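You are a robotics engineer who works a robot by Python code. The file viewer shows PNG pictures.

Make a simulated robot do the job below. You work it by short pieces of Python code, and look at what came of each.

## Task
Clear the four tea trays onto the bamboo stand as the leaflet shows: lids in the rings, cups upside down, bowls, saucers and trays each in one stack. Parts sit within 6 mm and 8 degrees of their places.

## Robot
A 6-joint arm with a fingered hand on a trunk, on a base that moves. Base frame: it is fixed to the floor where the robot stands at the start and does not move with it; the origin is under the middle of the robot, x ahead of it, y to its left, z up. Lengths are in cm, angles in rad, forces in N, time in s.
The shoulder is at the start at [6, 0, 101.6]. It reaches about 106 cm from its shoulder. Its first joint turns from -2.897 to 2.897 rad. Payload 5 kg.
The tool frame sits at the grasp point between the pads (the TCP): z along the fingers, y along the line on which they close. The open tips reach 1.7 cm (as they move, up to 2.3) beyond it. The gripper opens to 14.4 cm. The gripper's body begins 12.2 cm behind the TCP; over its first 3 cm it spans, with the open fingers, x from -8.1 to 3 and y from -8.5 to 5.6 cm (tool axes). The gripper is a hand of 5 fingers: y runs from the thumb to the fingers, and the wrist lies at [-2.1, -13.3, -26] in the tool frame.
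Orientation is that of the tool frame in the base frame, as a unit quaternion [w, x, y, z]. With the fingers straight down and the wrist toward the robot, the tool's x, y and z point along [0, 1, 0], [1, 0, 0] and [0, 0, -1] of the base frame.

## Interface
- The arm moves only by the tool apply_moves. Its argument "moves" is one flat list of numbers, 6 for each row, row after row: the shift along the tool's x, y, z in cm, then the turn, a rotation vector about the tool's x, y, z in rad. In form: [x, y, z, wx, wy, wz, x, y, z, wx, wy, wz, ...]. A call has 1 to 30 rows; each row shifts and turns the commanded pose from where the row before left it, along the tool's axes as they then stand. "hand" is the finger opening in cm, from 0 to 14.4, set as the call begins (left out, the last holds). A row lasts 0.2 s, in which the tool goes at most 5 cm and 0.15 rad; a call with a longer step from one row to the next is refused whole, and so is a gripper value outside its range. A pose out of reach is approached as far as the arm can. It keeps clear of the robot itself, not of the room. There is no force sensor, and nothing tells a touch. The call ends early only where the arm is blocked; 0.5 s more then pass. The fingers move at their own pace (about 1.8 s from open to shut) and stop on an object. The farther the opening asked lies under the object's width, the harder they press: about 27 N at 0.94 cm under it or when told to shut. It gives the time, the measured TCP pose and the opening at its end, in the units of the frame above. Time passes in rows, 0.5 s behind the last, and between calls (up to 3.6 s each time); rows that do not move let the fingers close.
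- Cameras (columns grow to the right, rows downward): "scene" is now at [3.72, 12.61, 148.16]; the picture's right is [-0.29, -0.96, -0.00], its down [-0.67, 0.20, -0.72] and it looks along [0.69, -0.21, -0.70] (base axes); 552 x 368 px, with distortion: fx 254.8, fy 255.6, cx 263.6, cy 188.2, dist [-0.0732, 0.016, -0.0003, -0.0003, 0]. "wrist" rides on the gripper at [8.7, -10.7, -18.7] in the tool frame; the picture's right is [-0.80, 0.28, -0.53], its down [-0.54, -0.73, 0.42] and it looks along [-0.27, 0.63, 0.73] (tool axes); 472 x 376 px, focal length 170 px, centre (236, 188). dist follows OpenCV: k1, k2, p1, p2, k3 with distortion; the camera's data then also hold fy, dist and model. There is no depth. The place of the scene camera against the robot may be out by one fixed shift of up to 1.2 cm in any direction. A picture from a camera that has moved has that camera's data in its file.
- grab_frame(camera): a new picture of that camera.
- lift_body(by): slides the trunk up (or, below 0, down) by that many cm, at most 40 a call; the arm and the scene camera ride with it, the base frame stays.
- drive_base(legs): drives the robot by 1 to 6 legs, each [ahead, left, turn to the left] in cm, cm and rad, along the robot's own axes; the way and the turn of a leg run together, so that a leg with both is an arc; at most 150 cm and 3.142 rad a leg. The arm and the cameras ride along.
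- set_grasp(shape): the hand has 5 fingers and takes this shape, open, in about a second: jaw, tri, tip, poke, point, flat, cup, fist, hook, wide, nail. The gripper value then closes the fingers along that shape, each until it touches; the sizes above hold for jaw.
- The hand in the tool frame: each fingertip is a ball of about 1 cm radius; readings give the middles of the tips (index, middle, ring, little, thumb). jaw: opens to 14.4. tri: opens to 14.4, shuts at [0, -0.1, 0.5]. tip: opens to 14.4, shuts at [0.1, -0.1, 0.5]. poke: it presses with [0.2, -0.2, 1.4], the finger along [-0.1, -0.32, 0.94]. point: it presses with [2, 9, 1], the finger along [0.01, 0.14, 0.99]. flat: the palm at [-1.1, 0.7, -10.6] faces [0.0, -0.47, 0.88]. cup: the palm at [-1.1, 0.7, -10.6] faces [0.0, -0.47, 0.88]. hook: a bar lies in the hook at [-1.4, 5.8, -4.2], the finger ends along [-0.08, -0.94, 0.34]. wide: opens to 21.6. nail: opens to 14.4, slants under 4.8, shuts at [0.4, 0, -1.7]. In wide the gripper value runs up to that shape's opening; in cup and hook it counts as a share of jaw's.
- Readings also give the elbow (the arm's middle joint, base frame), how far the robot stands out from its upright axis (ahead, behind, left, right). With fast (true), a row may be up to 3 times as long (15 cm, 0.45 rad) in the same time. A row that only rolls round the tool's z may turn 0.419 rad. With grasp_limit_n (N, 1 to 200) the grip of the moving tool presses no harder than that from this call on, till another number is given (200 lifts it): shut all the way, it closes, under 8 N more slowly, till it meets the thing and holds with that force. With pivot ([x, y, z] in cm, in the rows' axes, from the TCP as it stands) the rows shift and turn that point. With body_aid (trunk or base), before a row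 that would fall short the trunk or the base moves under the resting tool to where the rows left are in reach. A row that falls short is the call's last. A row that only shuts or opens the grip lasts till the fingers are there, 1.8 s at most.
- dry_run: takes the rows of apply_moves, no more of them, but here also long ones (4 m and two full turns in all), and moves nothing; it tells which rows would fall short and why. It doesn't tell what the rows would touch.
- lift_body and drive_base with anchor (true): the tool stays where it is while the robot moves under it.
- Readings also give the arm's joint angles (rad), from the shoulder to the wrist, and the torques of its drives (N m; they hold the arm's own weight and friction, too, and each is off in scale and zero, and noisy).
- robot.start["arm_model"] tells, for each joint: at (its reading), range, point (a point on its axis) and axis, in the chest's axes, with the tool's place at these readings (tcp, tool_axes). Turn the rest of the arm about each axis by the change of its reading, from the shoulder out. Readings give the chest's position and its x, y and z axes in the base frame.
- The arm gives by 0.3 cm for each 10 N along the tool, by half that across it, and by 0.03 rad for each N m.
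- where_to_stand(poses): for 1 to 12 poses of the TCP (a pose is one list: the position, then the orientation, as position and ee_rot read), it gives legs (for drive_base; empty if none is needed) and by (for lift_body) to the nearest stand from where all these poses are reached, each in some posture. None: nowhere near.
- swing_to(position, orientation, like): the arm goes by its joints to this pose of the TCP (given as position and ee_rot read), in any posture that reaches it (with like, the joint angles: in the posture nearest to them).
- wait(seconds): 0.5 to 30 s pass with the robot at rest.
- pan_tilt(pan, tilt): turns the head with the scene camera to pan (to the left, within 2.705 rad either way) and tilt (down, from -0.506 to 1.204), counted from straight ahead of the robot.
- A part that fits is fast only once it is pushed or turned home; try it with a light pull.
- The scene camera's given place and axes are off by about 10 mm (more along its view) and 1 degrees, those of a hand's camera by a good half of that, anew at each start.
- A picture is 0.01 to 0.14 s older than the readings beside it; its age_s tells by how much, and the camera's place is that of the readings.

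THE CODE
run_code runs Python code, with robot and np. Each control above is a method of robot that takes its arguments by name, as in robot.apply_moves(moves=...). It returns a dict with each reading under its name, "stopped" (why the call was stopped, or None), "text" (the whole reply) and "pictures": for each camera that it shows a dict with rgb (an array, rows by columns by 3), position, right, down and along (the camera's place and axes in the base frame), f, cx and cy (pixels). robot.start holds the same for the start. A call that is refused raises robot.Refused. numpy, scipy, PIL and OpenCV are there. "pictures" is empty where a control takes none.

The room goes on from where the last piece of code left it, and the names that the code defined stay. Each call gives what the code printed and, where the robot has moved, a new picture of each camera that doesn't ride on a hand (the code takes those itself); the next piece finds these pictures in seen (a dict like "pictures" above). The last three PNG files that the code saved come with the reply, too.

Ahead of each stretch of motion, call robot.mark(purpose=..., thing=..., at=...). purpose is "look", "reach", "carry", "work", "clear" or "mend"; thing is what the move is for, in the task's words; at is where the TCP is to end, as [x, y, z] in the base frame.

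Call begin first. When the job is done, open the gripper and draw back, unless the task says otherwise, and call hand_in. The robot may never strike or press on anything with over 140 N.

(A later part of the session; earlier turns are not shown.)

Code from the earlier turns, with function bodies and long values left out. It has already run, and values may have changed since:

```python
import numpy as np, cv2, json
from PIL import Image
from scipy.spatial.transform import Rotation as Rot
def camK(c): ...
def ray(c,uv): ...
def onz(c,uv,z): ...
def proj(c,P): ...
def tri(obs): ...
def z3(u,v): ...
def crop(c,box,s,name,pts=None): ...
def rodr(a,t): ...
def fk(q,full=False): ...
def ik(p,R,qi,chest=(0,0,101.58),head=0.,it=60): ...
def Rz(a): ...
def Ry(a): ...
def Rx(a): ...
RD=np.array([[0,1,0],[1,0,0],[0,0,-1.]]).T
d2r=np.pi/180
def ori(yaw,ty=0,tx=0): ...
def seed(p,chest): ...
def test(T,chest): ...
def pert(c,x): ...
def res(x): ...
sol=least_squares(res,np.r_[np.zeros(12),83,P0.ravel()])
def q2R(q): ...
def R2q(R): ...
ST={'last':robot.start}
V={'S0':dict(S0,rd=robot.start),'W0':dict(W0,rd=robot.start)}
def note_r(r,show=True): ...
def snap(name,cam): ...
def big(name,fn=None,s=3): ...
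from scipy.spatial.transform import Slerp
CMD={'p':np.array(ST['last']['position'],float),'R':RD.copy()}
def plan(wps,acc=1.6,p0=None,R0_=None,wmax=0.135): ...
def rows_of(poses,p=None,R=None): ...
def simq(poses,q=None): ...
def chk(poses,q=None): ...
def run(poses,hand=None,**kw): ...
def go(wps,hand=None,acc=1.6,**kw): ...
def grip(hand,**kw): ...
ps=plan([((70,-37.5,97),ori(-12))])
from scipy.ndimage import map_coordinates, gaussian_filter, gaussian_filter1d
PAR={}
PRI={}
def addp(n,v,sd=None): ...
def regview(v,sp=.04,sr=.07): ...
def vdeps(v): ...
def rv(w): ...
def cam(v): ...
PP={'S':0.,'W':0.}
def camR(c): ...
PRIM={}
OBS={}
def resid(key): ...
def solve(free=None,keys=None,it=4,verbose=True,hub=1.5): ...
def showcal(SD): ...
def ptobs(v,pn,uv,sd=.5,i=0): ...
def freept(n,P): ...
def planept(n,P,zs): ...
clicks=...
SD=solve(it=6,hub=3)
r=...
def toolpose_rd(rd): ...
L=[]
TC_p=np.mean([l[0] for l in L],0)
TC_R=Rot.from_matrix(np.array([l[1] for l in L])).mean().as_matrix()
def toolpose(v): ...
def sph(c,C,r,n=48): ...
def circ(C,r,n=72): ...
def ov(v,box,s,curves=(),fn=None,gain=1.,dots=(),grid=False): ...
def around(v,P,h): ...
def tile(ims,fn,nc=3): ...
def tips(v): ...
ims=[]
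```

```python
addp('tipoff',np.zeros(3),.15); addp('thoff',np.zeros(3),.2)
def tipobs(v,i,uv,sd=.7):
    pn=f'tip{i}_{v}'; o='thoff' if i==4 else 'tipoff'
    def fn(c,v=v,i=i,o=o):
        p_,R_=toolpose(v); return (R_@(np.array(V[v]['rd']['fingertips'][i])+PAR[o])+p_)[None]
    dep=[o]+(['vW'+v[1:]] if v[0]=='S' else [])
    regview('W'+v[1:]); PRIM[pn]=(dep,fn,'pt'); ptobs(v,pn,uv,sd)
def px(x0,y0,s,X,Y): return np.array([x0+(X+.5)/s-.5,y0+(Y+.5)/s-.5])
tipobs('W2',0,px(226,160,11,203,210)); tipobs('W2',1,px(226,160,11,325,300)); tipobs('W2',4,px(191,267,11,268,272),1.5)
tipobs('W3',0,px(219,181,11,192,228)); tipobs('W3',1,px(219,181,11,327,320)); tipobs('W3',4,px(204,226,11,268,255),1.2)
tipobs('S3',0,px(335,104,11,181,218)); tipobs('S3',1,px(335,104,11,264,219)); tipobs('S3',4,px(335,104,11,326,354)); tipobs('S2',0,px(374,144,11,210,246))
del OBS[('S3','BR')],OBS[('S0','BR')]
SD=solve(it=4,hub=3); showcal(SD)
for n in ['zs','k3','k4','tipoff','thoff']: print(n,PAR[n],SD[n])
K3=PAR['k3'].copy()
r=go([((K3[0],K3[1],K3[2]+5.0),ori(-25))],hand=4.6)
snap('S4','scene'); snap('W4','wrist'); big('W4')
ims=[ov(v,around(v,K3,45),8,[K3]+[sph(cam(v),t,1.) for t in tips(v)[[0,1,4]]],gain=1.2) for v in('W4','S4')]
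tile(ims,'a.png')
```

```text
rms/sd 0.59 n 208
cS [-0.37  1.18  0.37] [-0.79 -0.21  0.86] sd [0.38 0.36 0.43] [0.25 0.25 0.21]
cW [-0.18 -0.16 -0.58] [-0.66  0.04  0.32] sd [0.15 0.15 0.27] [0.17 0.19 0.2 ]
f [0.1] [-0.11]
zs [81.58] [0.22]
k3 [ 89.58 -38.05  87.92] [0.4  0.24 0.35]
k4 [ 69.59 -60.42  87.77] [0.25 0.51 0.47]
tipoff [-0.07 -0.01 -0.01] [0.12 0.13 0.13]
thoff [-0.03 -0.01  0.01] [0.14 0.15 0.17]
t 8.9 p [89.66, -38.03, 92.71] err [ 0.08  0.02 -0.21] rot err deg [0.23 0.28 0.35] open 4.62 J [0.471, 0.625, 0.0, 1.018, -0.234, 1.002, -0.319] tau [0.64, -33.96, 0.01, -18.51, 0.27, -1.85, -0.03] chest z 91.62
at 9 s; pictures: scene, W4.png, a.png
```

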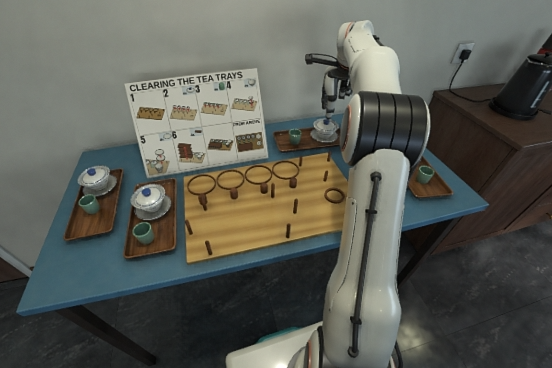

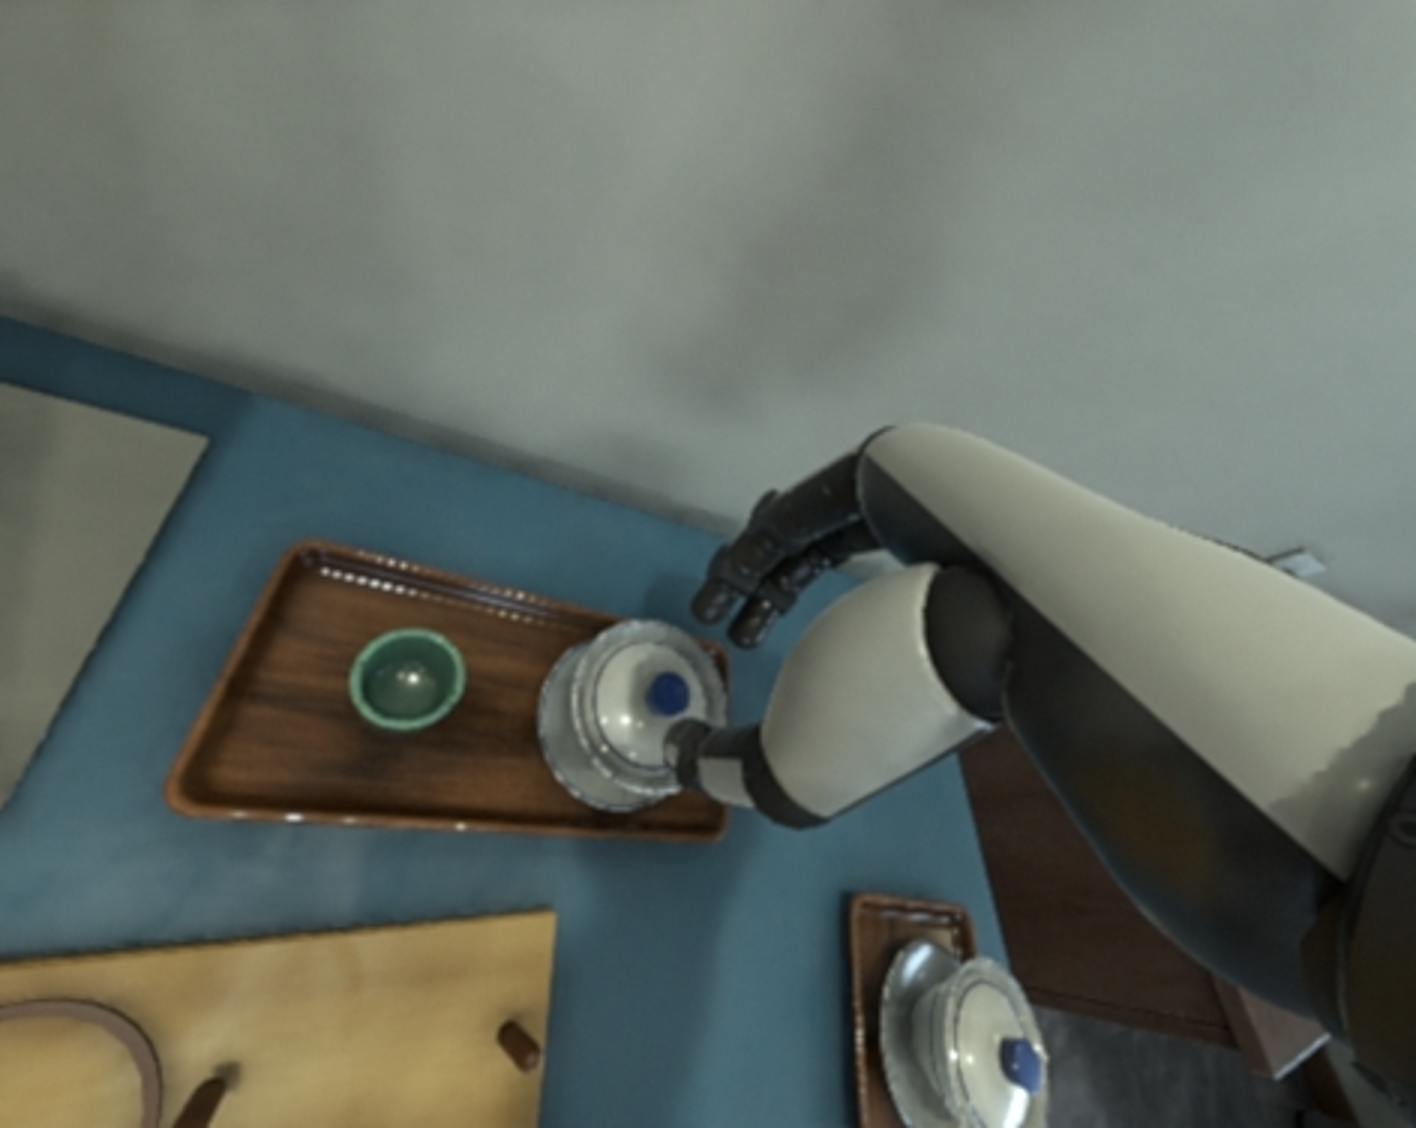

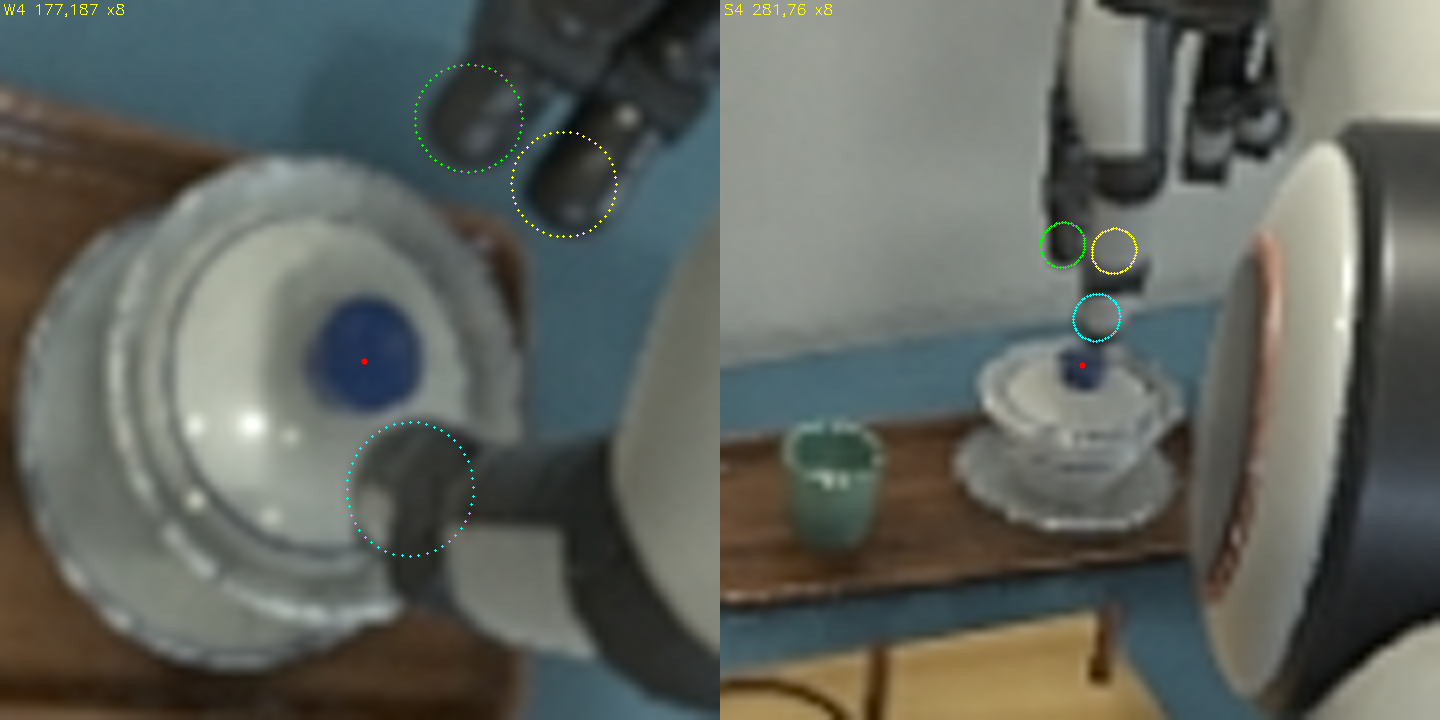

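```python
CH={'lum':lambda I:I.mean(2),'yel':lambda I:(I[...,0]-I[...,2]),'blue':lambda I:I[...,2]-I[...,0],'green':lambda I:I[...,1]-I[...,0],'G':lambda I:I[...,1],'B':lambda I:I[...,2],'R':lambda I:I[...,0]}
def chan(v,ch):
    if 'ch'+ch not in V[v]: V[v]['ch'+ch]=gaussian_filter(CH[ch](V[v]['rgb'].astype(float)),.4)
    return V[v]['ch'+ch]
HP=np.array([(1416,640),(1200,520),(950,415),(880,415),(850,450),(760,480),(870,560),(790,620),(750,710),(740,790),(800,840),(990,735),(1080,900),(1300,1040),(1416,1128)])/3
def handmask(v):
    if 'mask' in V[v]: return V[v]['mask']
    m=np.zeros(V[v]['rgb'].shape[:2],np.uint8); c=cam(v)
    if v[0]=='W':
        cv2.fillPoly(m,[HP.astype(np.int32)],1)
        T_=proj(c,tips(v))
        for i,b,wd in ((0,(262,170),20),(1,(280,180),20),(4,(258,255),28)):
            cv2.line(m,tuple(int(x) for x in T_[i]),b,1,wd)
    else:
        rd=V[v]['rd']; q=np.array(rd['joint angles']); _,_,ps,_=fk(q,True); ps=ps+np.array(rd['chest position']); p_,R_=toolpose(v)
        segs=[(ps[1],ps[2],9.5),(ps[2],ps[2],12.5),(ps[2],ps[4],8),(ps[4],p_+R_@[-2,-3,-12],7),(p_+R_@[-2,-3,-12],tips(v)[0],3),(p_+R_@[-2,-3,-12],tips(v)[4],3),(p_+R_@[-2,-3,-12],tips(v)[1],3),(ps[4],p_+R_@TC_p,2.5)]
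        for a,b,r_ in segs:
            for t in np.linspace(0,1,12):
                C=a+(b-a)*t; d=(C-c['position'])@c['along']
                if d>2:
                    pc=dict(c); pc.pop('dist'); u=proj(pc,sph(c,C,min(r_,np.linalg.norm(C-c['position'])*.9)))
                    if np.abs(u).max()<5000: cv2.fillConvexPoly(m,u.astype(np.int32),1)
    V[v]['mask']=m; return m
def assoc(v,pn,mode,ch='lum',rng=2.5,thr=8,sd=.3,sel=None,neff=8,minn=5,occ=None):
    c=cam(v); P=PRIM[pn][1](c); OBS.pop((v,pn),None)
    front=(P-c['position'])@c['along']>3
    uv=proj(c,P); kind=PRIM[pn][2]
    t=np.roll(uv,-1,0)-np.roll(uv,1,0) if kind=='loop' else np.gradient(uv,axis=0)
    t/=np.maximum(np.linalg.norm(t,axis=1,keepdims=True),1e-9); nn=np.c_[-t[:,1],t[:,0]]
    I=chan(v,ch); H_,W_=I.shape; m=handmask(v)
    ok=front&(uv[:,0]>4)&(uv[:,0]<W_-5)&(uv[:,1]>4)&(uv[:,1]<H_-5)
    ok[ok]&=m[uv[ok,1].astype(int),uv[ok,0].astype(int)]==0
    if sel is not None: ok&=sel(c,P)
    if occ is not None: ok&=~occluded(c,P,occ)
    idx=[];M=[];N=[]
    for i in np.where(ok)[0]:
        if mode in('ridge','bright'):
            ex=rng+4; s=np.arange(-ex,ex+.01,.25); y=map_coordinates(I,[uv[i,1]+s*nn[i,1],uv[i,0]+s*nn[i,0]],order=1,mode='nearest')
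            if mode=='bright': y=-y
            ys=gaussian_filter1d(y,3); inn=np.where(abs(s)<=rng)[0]; j=inn[np.argmin(ys[inn])]
            if j in(inn[0],inn[-1]): continue
            l=y[:j].max(); r_=y[j:].max()
            if min(l,r_)-y[j]<thr: continue
            hl=(l+y[j])/2; hr_=(r_+y[j])/2
            a=j
            while y[a]<hl: a-=1
            b=j
            while y[b]<hr_: b+=1
            sa=s[a]+.25*(y[a]-hl)/(y[a]-y[a+1]); sb=s[b]-.25*(y[b]-hr_)/(y[b]-y[b-1]); d=(sa+sb)/2
        else:
            s=np.arange(-rng-1,rng+1.01,.25); y=map_coordinates(I,[uv[i,1]+s*nn[i,1],uv[i,0]+s*nn[i,0]],order=3,mode='nearest',prefilter=False)
            g=gaussian_filter1d(y,1.5,order=1,mode='nearest')*4; g=g if mode=='up' else -g if mode=='down' else abs(g)
            j=4+np.argmax(g[4:-4])
            if j in(4,len(s)-5) or g[j]<thr: continue
            d=s[j]+.25*.5*(g[j-1]-g[j+1])/(g[j-1]-2*g[j]+g[j+1])
        idx.append(i);M.append(uv[i]+d*nn[i]);N.append(nn[i])
    if len(idx)>=minn: OBS[(v,pn)]={'idx':np.array(idx),'m':np.array(M),'n':np.array(N),'sd':sd,'w':min(1,neff/len(P))}
    return len(idx)
def occluded(c,P,occ):
    """occ: list of (x,y,r,z0,z1) cylinders"""
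    o=np.zeros(len(P),bool)
    for x,y,r_,z0,z1 in occ:
        for z in np.linspace(z0,z1,7):
            t=(z-P[:,2])/(c['position'][2]-P[:,2]); Q=P+t[:,None]*(c['position']-P)
            o|=(t>=-1e-6)&(np.hypot(Q[:,0]-x,Q[:,1]-y)<r_)
    return o
addp('rr',[4.3]); addp('rb',[2.8]); addp('th',[1.0])
for n,uv in {'r1':(605,553),'r2':(691,538),'r3':(775,523),'r4':(856,509),'rB':(1002,585)}.items():
    addp(n,onz(cam('S3'),z3(*uv),81.9)[:2]); a,b=('rb','hb') if n=='rB' else('rr','hr')
    PRIM[n]=([n,'zs',a,b],lambda c,n=n,a=a,b=b:circ([*PAR[n],PAR['zs'][0]+PAR[b][0]],PAR[a][0],48),'loop')
PINS=['pA','pB','pC','pD','pE','pF','sA','sB','sC']
for n in PINS:
    PRIM[n]=([n,'zs'],lambda c,n=n:np.c_[np.tile(PAR[n],(8,1)),PAR['zs'][0]+np.linspace(.25,.75,8)*(5 if n[0]=='p' else 3)],'line')
for a,b in(('FR','BR'),('BR','BL'),('BL','FL'),('FL','FR')):
    def fn(c,a=a,b=b):
        A,B=PAR[a],PAR[b]; d=B-A; out=np.array([d[1],-d[0]]); z=PAR['zs'][0]-(PAR['th'][0] if (c['position'][:2]-A)@out>0 else 0)
        t=np.linspace(.03,.97,60)[:,None]; return np.c_[A+t*d,np.full(60,z)]
    PRIM['e'+a]=([a,b,'zs','th'],fn,'line')
def standocc(ex=None):
    z=PAR['zs'][0]
    return [(*PAR[n],.8,z,z+PAR['h'+n[0]][0]) for n in PINS if n!=ex]+[(*PAR[g],1.5,z,z+2.5) for g in('g1','g2','g3','g4')]
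def assoc_stand(v,rng=2.5,extra=[],rings=('r1','r2','r3','r4','rB')):
    for n in rings:
        o=[(*PAR[m],4.9,PAR['zs'][0]+.3,PAR['zs'][0]+.5) for m in('r1','r2','r3','r4') if m!=n]
        assoc(v,n,'ridge','yel',rng,thr=15,occ=standocc()+o+extra,sd=.3,neff=12)
    for n in PINS:
        if np.linalg.norm(cam(v)['position'][:2]-PAR[n])>12: assoc(v,n,'ridge','yel',rng,thr=15,occ=standocc(n)+extra,neff=2)
    for n in('FR','BR','BL','FL'): assoc(v,'e'+n,'down','yel',rng,thr=10,occ=standocc()+extra,neff=6)
ptobs('W4','k3',px(177,187,8,366,355),.4); ptobs('W4','k4',z3(1021,1064),.6); ptobs('W4','BR',z3(556,909)); ptobs('W4','sB_t',z3(528,1060),.7); ptobs('W4','sB_b',z3(510,1032),.7)
SD=solve(it=2,hub=3)
regview('S1',.1,.07); regview('W1',.1,.07)
for it in range(2):
    for v in ['S0','S1','S3','S4','W0','W1','W2','W3','W4']: assoc_stand(v,2.5 if it==0 else 1.5)
    SD=solve(it=2)
showcal(SD)
for n in SD:
    if n[0] not in 'cf': print(n,PAR[n] if n[0]!='v' else (PAR[n][:3],PAR[n][3:]/d2r),SD[n][:3])
def standcurves(v): return [PRIM[n][1](cam(v)) for n in ['r1','r2','r3','r4','rB','eFR','eBR','eBL','eFL']+PINS]
ov('W3',(0,100,220,376),5,standcurves('W3'),'a.png'); ov('S3',(175,140,385,270),7,standcurves('S3'),'b.png');
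```

```text
rms/sd 0.66 n 218
rms/sd 0.83 n 2527
rms/sd 0.7 n 2536
cS [-0.64  1.3   0.35] [-0.7  -0.09  0.88] sd [0.29 0.26 0.36] [0.16 0.17 0.12]
cW [-0.19 -0.16 -0.75] [-0.63  0.07  0.28] sd [0.13 0.14 0.26] [0.12 0.11 0.11]
f [0.05] [0.05]
BL [82.85 16.11] [0.25 0.25]
BR [ 79.98 -34.72] [0.16 0.16]
FL [51.07 17.91] [0.25 0.25]
FR [ 48.14 -33.01] [0.18 0.15]
g1 [69.62 11.31] [0.26 0.24]
g2 [69.15  2.05] [0.24 0.22]
g3 [68.55 -7.15] [0.25 0.22]
g4 [ 67.95 -16.33] [0.19 0.18]
hb [0.13] [0.07]
hg [2.38] [0.07]
hp [4.99] [0.06]
hr [0.18] [0.04]
hs [3.31] [0.08]
k1 [85.5  42.19 88.54] [1.72 0.79 1.21]
k2 [71.63 25.57 88.22] [0.34 0.29 0.26]
k3 [ 89.66 -38.06  87.97] [0.17 0.18 0.24]
k4 [ 69.58 -60.36  87.77] [0.16 0.22 0.25]
leafBL [87.1  28.05 80.78] [0.44 0.33 0.33]
leafBR [ 84.81 -13.83  80.61] [0.27 0.21 0.27]
leafTR [ 99.94 -14.68 106.47] [0.56 0.24 0.28]
pA [51.85 11.97] [0.24 0.23]
pB [59.58 16.02] [0.27 0.25]
pC [66.56 11.16] [0.24 0.23]
pD [65.47 -8.95] [0.21 0.19]
pE [ 57.84 -12.96] [0.19 0.18]
pF [50.73 -8.07] [0.2  0.19]
r1 [77.07 10.75] [0.24 0.23]
r2 [76.54  1.62] [0.22 0.21]
r3 [75.99 -7.6 ] [0.2 0.2]
r4 [ 75.46 -16.8 ] [0.18 0.18]
rB [ 60.03 -26.7 ] [0.18 0.16]
rb [2.63] [0.01]
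rr [4.28] [0.01]
sA [ 76.33 -22.46] [0.18 0.18]
sB [ 75.72 -32.71] [0.17 0.16]
sC [ 67.13 -27.09] [0.17 0.16]
th [0.85] [0.1]
thoff [-0.03 -0.05  0.02] [0.14 0.15 0.17]
tipoff [-0.06  0.01 -0.  ] [0.12 0.13 0.13]
vS0 (array([0.01, 0.01, 0.04]), array([-0.  , -0.01,  0.02])) [0.11 0.11 0.1 ]
vS1 (array([0.  , 0.01, 0.04]), array([ 0.  , -0.  , -0.02])) [0.08 0.08 0.08]
vS2 (array([ 0.,  0., -0.]), array([-0.01,  0.01,  0.01])) [0.04 0.04 0.04]
vS3 (array([-0.01, -0.  , -0.01]), array([ 0., -0., -0.])) [0.04 0.04 0.04]
vS4 (array([ 0.  , -0.  ,  0.01]), array([ 0.  , -0.  ,  0.01])) [0.04 0.04 0.04]
vW0 (array([-0.07, -0.06, -0.13]), array([-0.  , -0.02,  0.  ])) [0.08 0.08 0.08]
vW1 (array([-0.02, -0.01,  0.01]), array([-0.02, -0.03, -0.  ])) [0.04 0.04 0.04]
vW2 (array([0.02, 0.03, 0.02]), array([-0.02,  0.04,  0.01])) [0.03 0.03 0.03]
vW3 (array([-0.  , -0.02, -0.02]), array([ 0.05, -0.04,  0.  ])) [0.03 0.03 0.04]
vW4 (array([ 0.,  0., -0.]), array([-0.01,  0.01, -0.01])) [0.04 0.04 0.04]
zs [81.45] [0.2]
at 9 s; pictures: a.png, b.png
```

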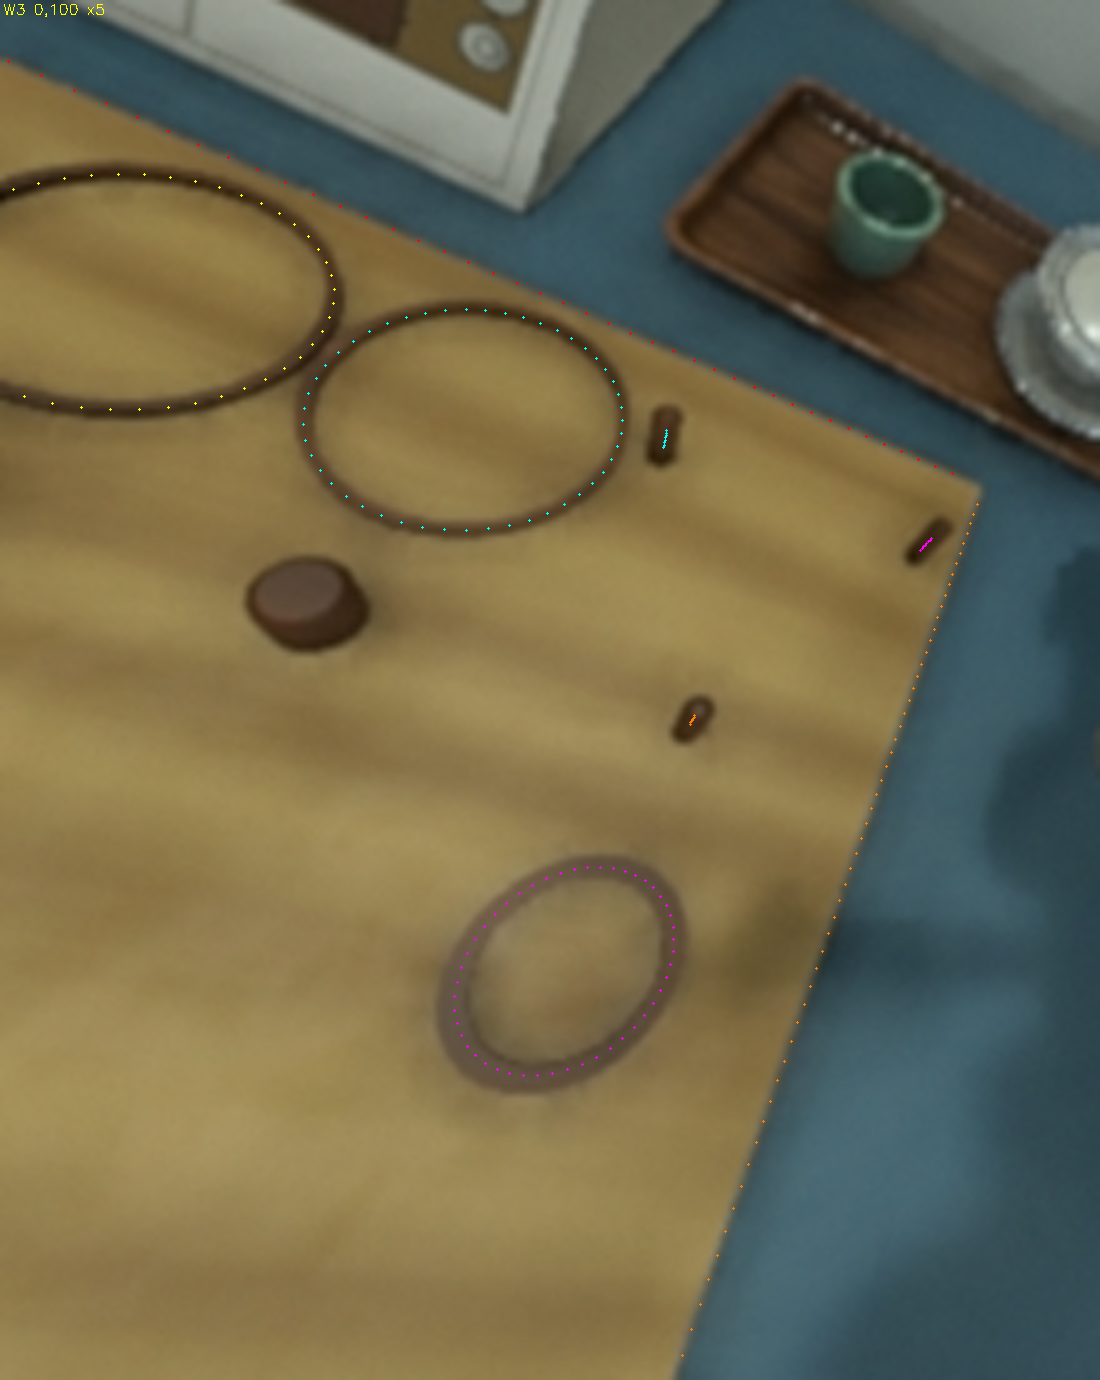

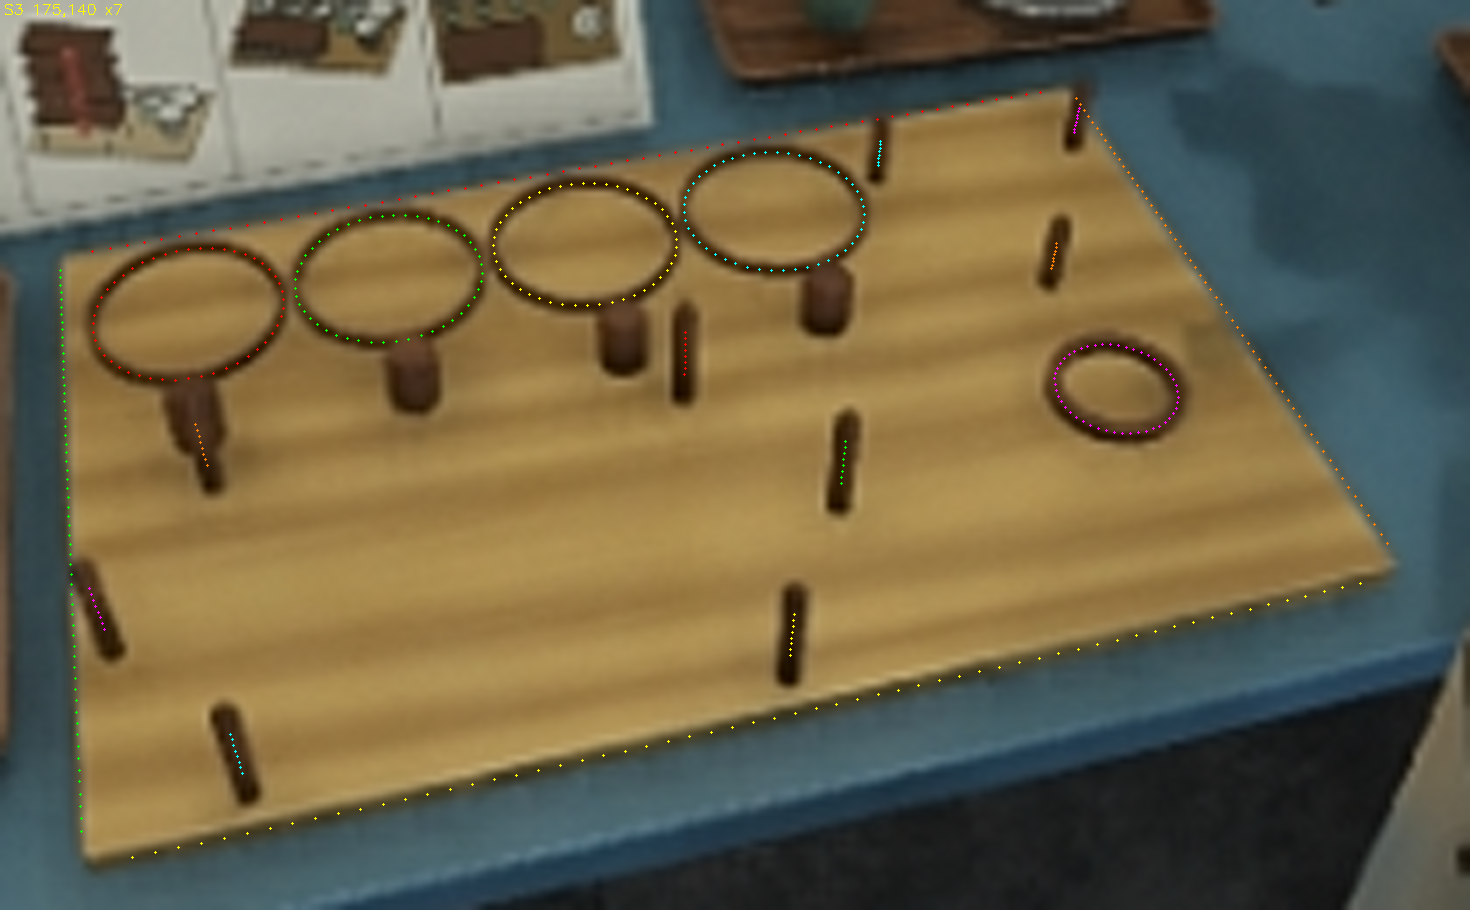

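```python
K3=PAR['k3'].copy(); K4=PAR['k4'].copy(); K2=PAR['k2'].copy()
def gai(K): 
    x,y=K[:2]; return [circ([x,y,88.6],1.0,24),circ([x,y,87.3],.9,24),circ([x,y,85.9],3.5),circ([x,y,86.2],4.6),circ([x,y,82.2],4.8)]
ims=[ov('W3',around('W3',K3-[0,0,3],28),12,gai(K3),gain=1.2),ov('W4',around('W4',K3-[0,0,3],42),8,gai(K3),gain=1.2),ov('W4',around('W4',K4-[0,0,3],42),8,gai(K4),gain=1.2),ov('S3',around('S3',K2-[0,0,3],28),12,gai(K2),gain=1.2)]
tile(ims,'a.png',2)
ims=[ov('W3',around('W3',K3-[0,0,3],28),12,gain=1.2),ov('W0',around('W0',K2-[0,0,3],28),12,gain=1.2),ov('W4',around('W4',K4-[0,0,3],42),8,gain=1.2),ov('S3',around('S3',K2-[0,0,3],28),12,gain=1.2)]
tile(ims,'b.png',2)
```

```text
at 9 s; pictures: a.png, b.png
```

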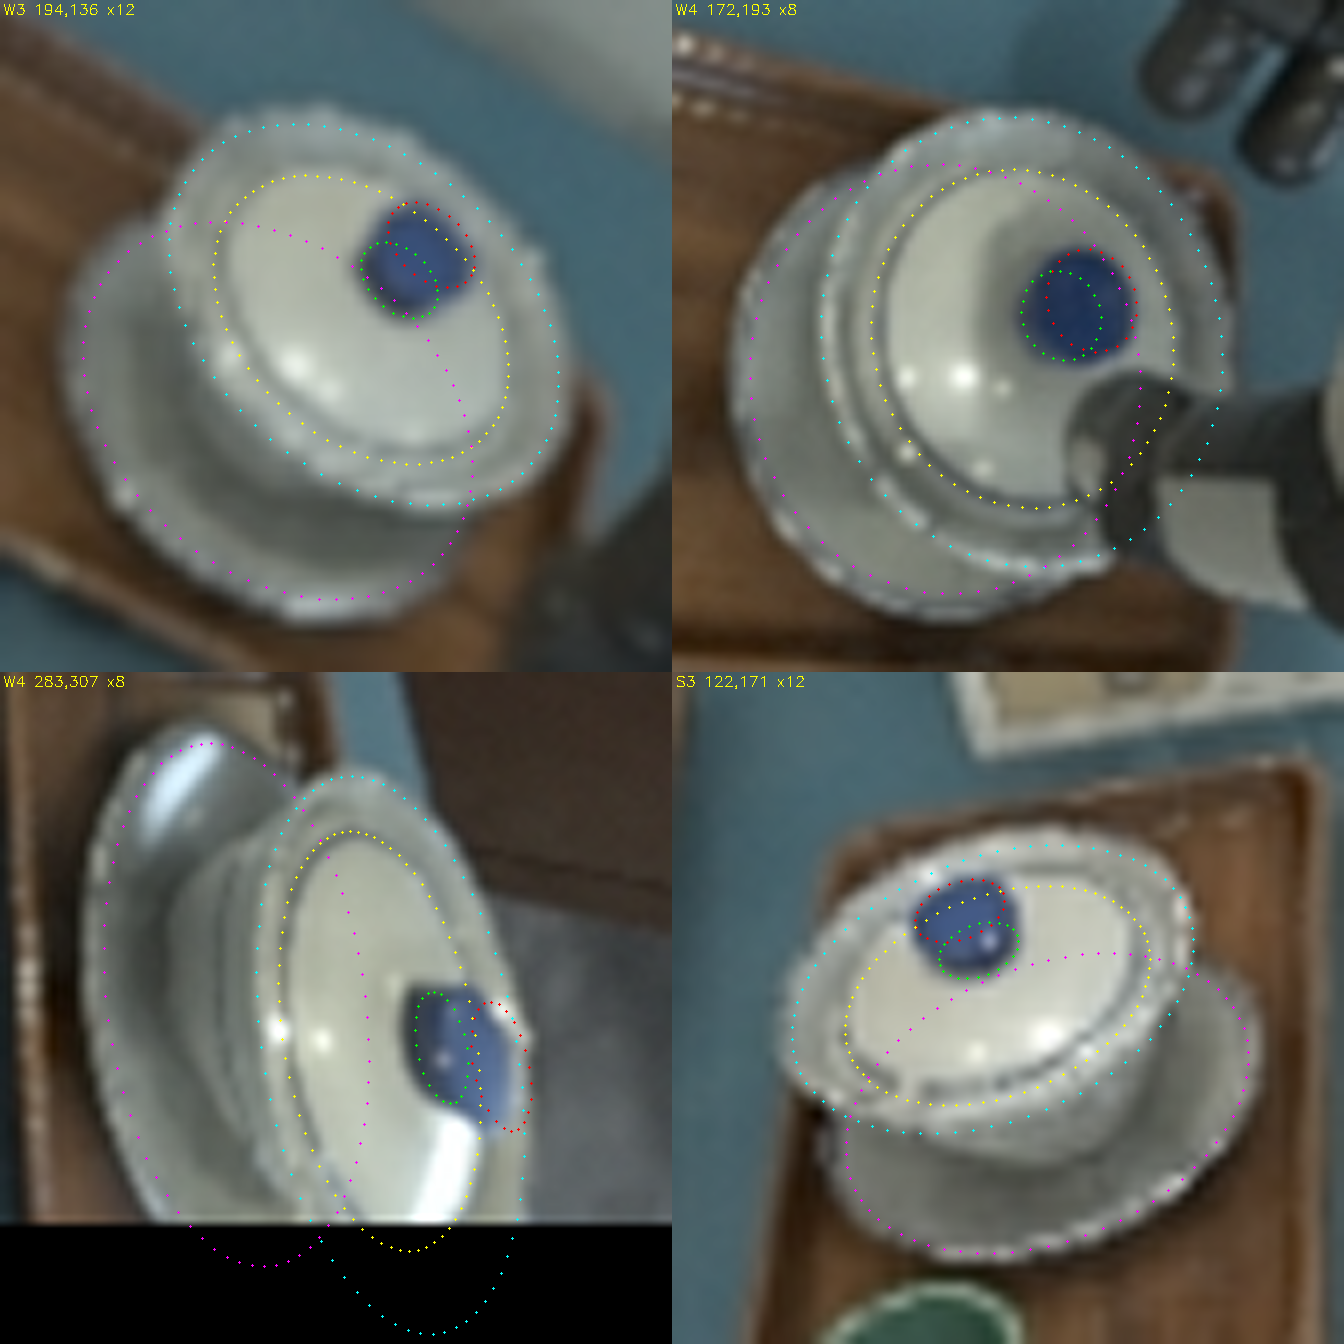

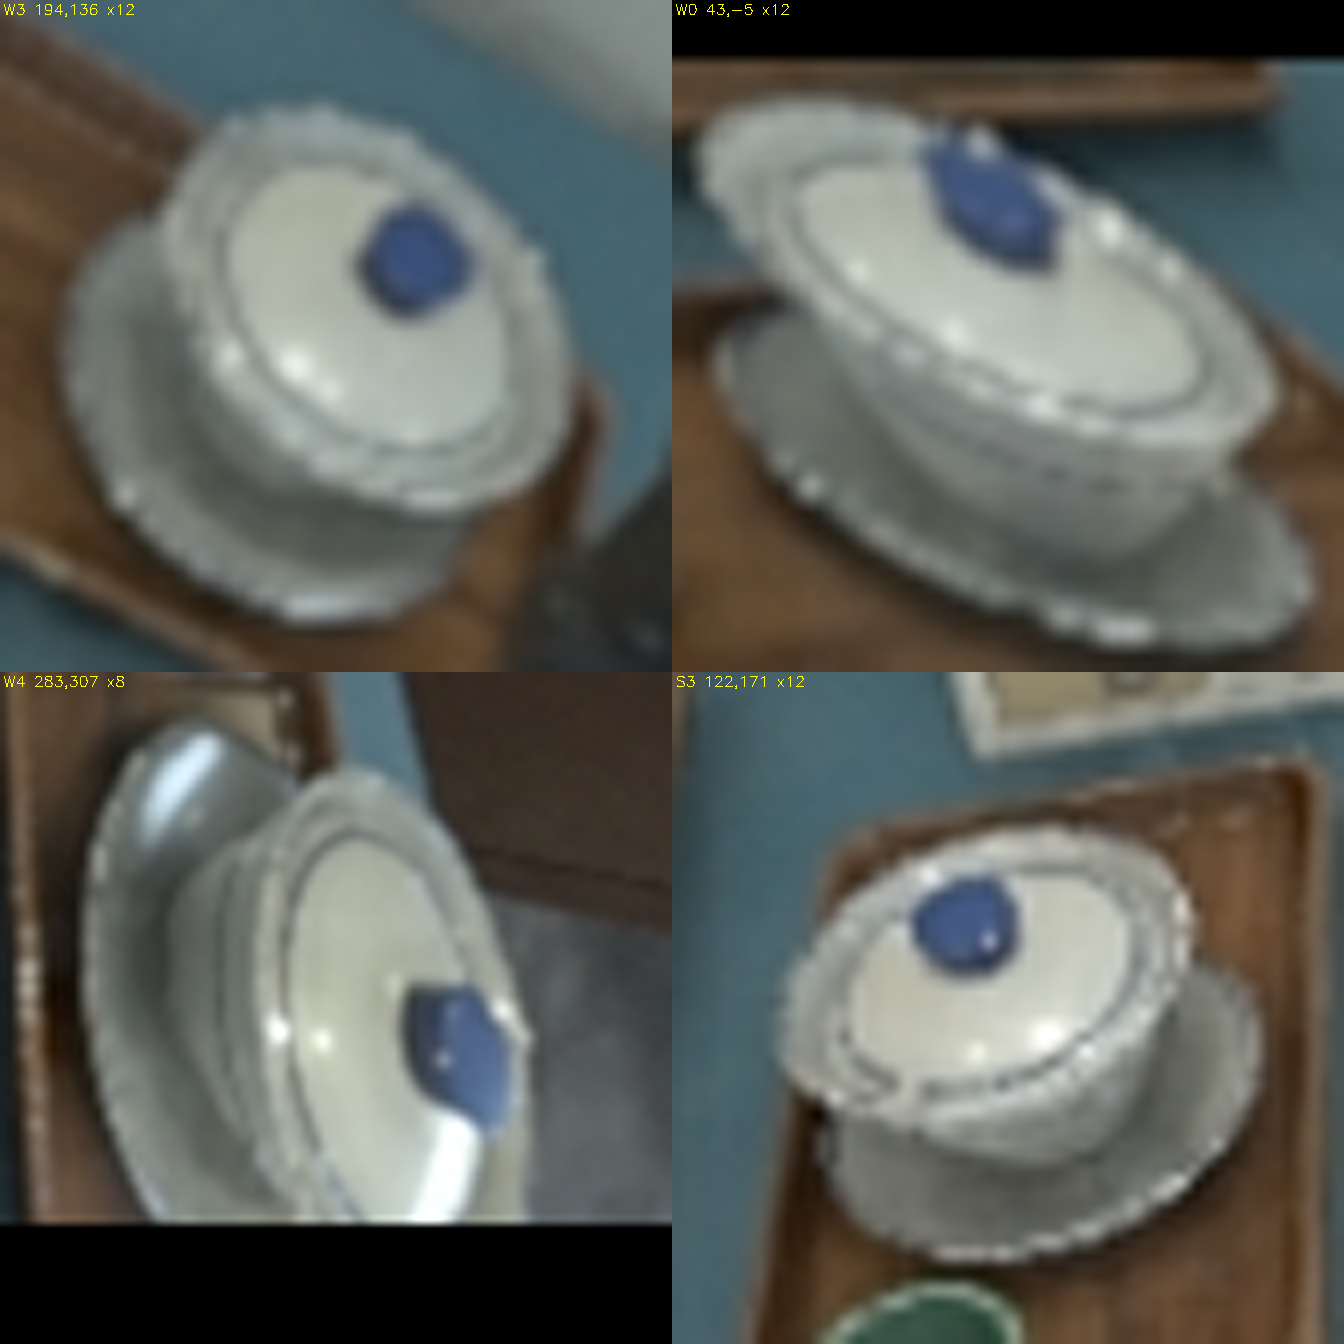

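```python
def frustum(c,x,y,r0,z0,r1,z1,nt=20,nb=14,ns=7):
    o=c['position']; D=np.hypot(o[0]-x,o[1]-y); a0=np.arctan2(o[1]-y,o[0]-x); s=(r1-r0)/(z1-z0)
    th=np.arccos(np.clip((r1+s*(o[2]-z1))/D,-1,.9995))
    f=lambda t,r,z:np.c_[x+r*np.cos(a0+t),y+r*np.sin(a0+t),z+0*t]
    if th<.04: return f(np.linspace(0,2*np.pi,nt+nb+2*ns,endpoint=False),r1,z1)
    u=np.linspace(0,1,ns+2)[1:-1]
    return np.r_[f(np.linspace(th,2*np.pi-th,nt),r1,z1),f(-th+0*u,r1+(r0-r1)*u,z1+(z0-z1)*u),f(np.linspace(-th,th,nb),r0,z0),f(th+0*u,r0+(r1-r0)*u,z0+(z1-z0)*u)]
addp('KN',[1.0,87.2,1.0,88.5],1); addp('LB',[3.35,86.1],1); addp('BW',[4.75,86.2],1); addp('SA',[5.1,82.2],1); addp('CU',[1.8,81.3,2.3,86.0],1)
for i in (1,2,3,4):
    addp(f'L{i}',PAR[f'k{i}'][:2] if i>1 else onz(cam('S3'),z3(274,515),87.9)[:2]); addp(f'B{i}',PAR[f'L{i}']); 
    PRIM[f'kn{i}']=([f'L{i}','KN'],lambda c,i=i:frustum(c,*PAR[f'L{i}'],*PAR['KN']),'loop')
    PRIM[f'lb{i}']=([f'L{i}','LB'],lambda c,i=i:circ([*PAR[f'L{i}'],PAR['LB'][1]],PAR['LB'][0],48),'loop')
    PRIM[f'bw{i}']=([f'B{i}','BW'],lambda c,i=i:circ([*PAR[f'B{i}'],PAR['BW'][1]],PAR['BW'][0],48),'loop')
    PRIM[f'sa{i}']=([f'B{i}','SA'],lambda c,i=i:circ([*PAR[f'B{i}'],PAR['SA'][1]],PAR['SA'][0],48),'loop')
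cupc={1:('S3',z3(265,599)),2:('S3',z3(427,685)),3:('W4',z3(407,679)),4:('W3',z3(856,979))}
for i in (1,2,3,4):
    addp(f'C{i}',onz(cam(cupc[i][0]),cupc[i][1],86)[:2])
    PRIM[f'cu{i}']=([f'C{i}','CU'],lambda c,i=i:frustum(c,*PAR[f'C{i}'],*PAR['CU']),'loop')
CH['gr']=lambda I:I[...,1]-(I[...,0]+I[...,2])/2
def assoc_set(v,i,rng=2,lid=True,cup=True):
    B=PAR[f'B{i}']; zb=PAR['BW'][1]; c=cam(v)
    if lid:
        assoc(v,f'kn{i}','up','R',rng,thr=8,neff=6)
        if v[0]=='W': assoc(v,f'lb{i}','ridge','R',rng,thr=8,occ=[(*PAR[f'L{i}'],1.4,87,88.7)],sel=lambda c,P:(P[:,:2]-B)@(c['position'][:2]-B)>-1.5*np.linalg.norm(c['position'][:2]-B))
    assoc(v,f'bw{i}','down','lum',rng,thr=12,sel=lambda c,P:~under(c,P,B,PAR['SA'][1],PAR['SA'][0]+.5),occ=[(*B,1.4,87,88.7)] if lid else None)
    assoc(v,f'sa{i}','down','B',rng,thr=8,occ=[(*B,5.2,zb-.1,zb),(*B,3.8,zb-3,zb-1),(*PAR[f'C{i}'],2.7,83,86)])
    if cup: assoc(v,f'cu{i}','down','green',rng,thr=6,neff=10)
def under(c,P,B,z,r):
    t=(z-c['position'][2])/(P[:,2]-c['position'][2]); Q=c['position']+t[:,None]*(P-c['position']); return np.hypot(Q[:,0]-B[0],Q[:,1]-B[1])<r
for k in [k for k in OBS if k[1] in('k1','k2','k3','k4')]: del OBS[k]
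SETV={1:['S0','S1','S3'],2:['S0','S1','S3','W0'],3:['S0','S1','S3','W0','W1','W2','W3','W4'],4:['S0','W3','W4']}
objp=['KN','LB','BW','SA','CU']+[a+str(i) for a in 'LBC' for i in(1,2,3,4)]
for it in range(3):
    for i in SETV:
        for v in SETV[i]: assoc_set(v,i,[3,2,1.5][it],cup=not(i==4 and v!='W3'))
    assoc('S4','cu4','down','green',3,thr=6,neff=10)
    SD=solve(free=objp if it<2 else None,it=2)
showcal(SD)
for n in objp+['zs','th']: print(n,PAR[n],SD[n])
def setcurves(v,i): return [PRIM[a+str(i)][1](cam(v)) for a in('kn','lb','bw','sa','cu')]
ims=[ov('W3',(160,120,250,200),8,setcurves('W3',3),gain=1.2),ov('W4',(110,180,250,290),5,setcurves('W4',3),gain=1.2),ov('W4',(280,300,360,376),8,setcurves('W4',4),gain=1.2),ov('S3',(110,175,190,255),8,setcurves('S3',2),gain=1.2)]
tile(ims,'a.png',2)
```

```text
rms/sd 1.05 n 2254
rms/sd 0.9 n 2330
rms/sd 0.75 n 4834
cS [-0.44  1.21  0.42] [-0.75 -0.18  0.9 ] sd [0.24 0.22 0.34] [0.13 0.12 0.1 ]
cW [-0.21 -0.18 -0.77] [-0.67  0.17  0.27] sd [0.12 0.14 0.24] [0.09 0.09 0.1 ]
f [0.07] [0.07]
KN [ 0.96 87.23  1.13 88.27] [0.03 0.18 0.02 0.18]
LB [ 3.49 86.33] [0.03 0.18]
BW [ 4.75 86.5 ] [0.02 0.18]
SA [ 5.21 82.18] [0.02 0.18]
CU [ 1.69 80.92  2.33 85.1 ] [0.02 0.18 0.01 0.18]
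L1 [86.39 42.42] [0.31 0.3 ]
L2 [71.83 25.53] [0.26 0.25]
L3 [ 89.61 -38.1 ] [0.15 0.16]
L4 [ 69.59 -60.19] [0.13 0.15]
B1 [86.44 42.45] [0.3 0.3]
B2 [71.82 25.52] [0.26 0.25]
B3 [ 89.56 -38.1 ] [0.15 0.16]
B4 [ 69.51 -60.25] [0.14 0.15]
C1 [77.19 43.55] [0.29 0.29]
C2 [61.57 27.42] [0.26 0.25]
C3 [ 90.46 -26.19] [0.16 0.18]
C4 [ 58.04 -57.85] [0.14 0.15]
zs [81.47] [0.17]
th [0.83] [0.1]
at 9 s; pictures: a.png
```

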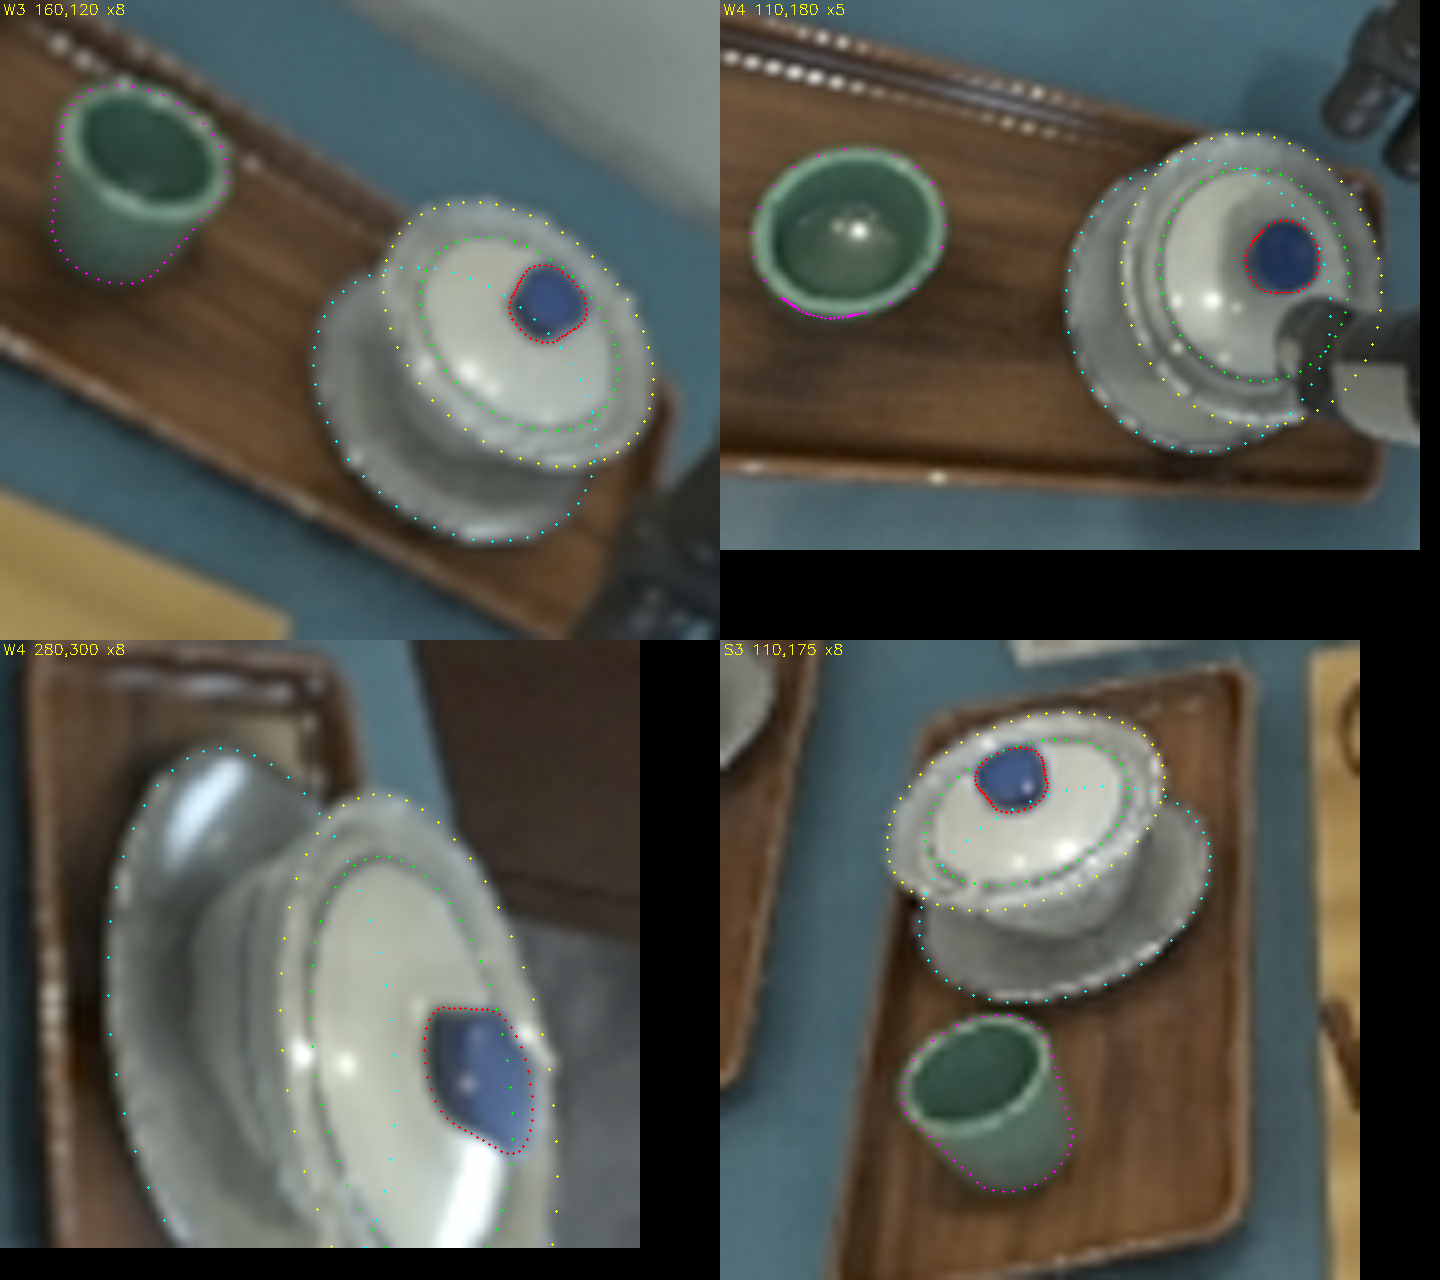

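```python
NV=[4]
def look(sc=True):
    NV[0]+=1; n=NV[0]; snap(f'W{n}','wrist'); V[f'W{n}']['cmd']=(CMD['p'].copy(),CMD['R'].copy())
    if sc: snap(f'S{n}','scene')
    p_,R_=toolpose(f'W{n}'); ST['e']=p_-CMD['p']; ST['eR']=R_@CMD['R'].T
    print(f'view {n}: tool',p_,'err',ST['e'],'rot',Rot.from_matrix(ST['eR']).as_rotvec()/d2r,'tips',V[f'W{n}']['rd']['fingertips'][0],V[f'W{n}']['rd']['fingertips'][1],V[f'W{n}']['rd']['fingertips'][4])
    return f'W{n}',f'S{n}'
p_,R_=toolpose('W4'); print(p_-CMD['p'],Rot.from_matrix(R_@CMD['R'].T).as_rotvec()/d2r)
e4=p_-CMD['p']
Rg=ori(-25,0,-3)
print('tips rel z',np.array([[1.2,1.55,.55],[-1.35,1.55,.55],[0,-2,.35]])@Rg.T)
LIDG=np.array([-0.05,0.15,0.47])   # knob axis point at tip height, in tool frame
tgt=np.array([*PAR['L3'],87.95])-Rg@LIDG
print(tgt)
robot.mark(purpose='reach',thing='lid on the far right tray',at=[float(x) for x in tgt])
r=go([(tgt-e4,Rg,0,1.2)],hand=3.6)
w_,s_=look()
def tipcurves(v,r=.9): return [sph(cam(v),t,r) for t in tips(v)[[0,1,4]]]
print(tips(w_)[[0,1,4]])
tile([ov(v,around(v,K3,h),s,tipcurves(v)+setcurves(v,3)[:3],gain=1.3) for v,h,s in((w_,45,8),(s_,24,15))],'a.png')
```

```text
[ 0.01  0.17 -0.16] [0.28 0.16 0.41]
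tips rel z [[ 1.94  0.42 -0.47]
 [ 0.86 -1.89 -0.47]
 [-1.79  0.84 -0.45]]
[ 89.47 -37.98  88.41]
t 10.3 p [89.38, -38.0, 88.41] err [-0.08  0.14 -0.17] rot err deg [ 0.2   0.13 -0.  ] open 3.73 J [0.473, 0.578, 0.0, 1.215, -0.155, 0.759, -0.255] tau [0.03, -32.34, 0.06, -18.19, 0.27, -2.06, -0.03] chest z 91.62
view 5: tool [ 89.39 -37.92  88.46] err [-0.07  0.22 -0.11] rot [ 0.23  0.09 -0.  ] tips [1.11, 2.83, 0.49] [-1.3, 2.78, 0.47] [-0.06, -2.94, 0.32]
[[ 92.44 -38.12  88.12]
 [ 91.38 -40.28  88.13]
 [ 86.72 -36.74  88.  ]]
at 10 s; pictures: scene, a.png
```

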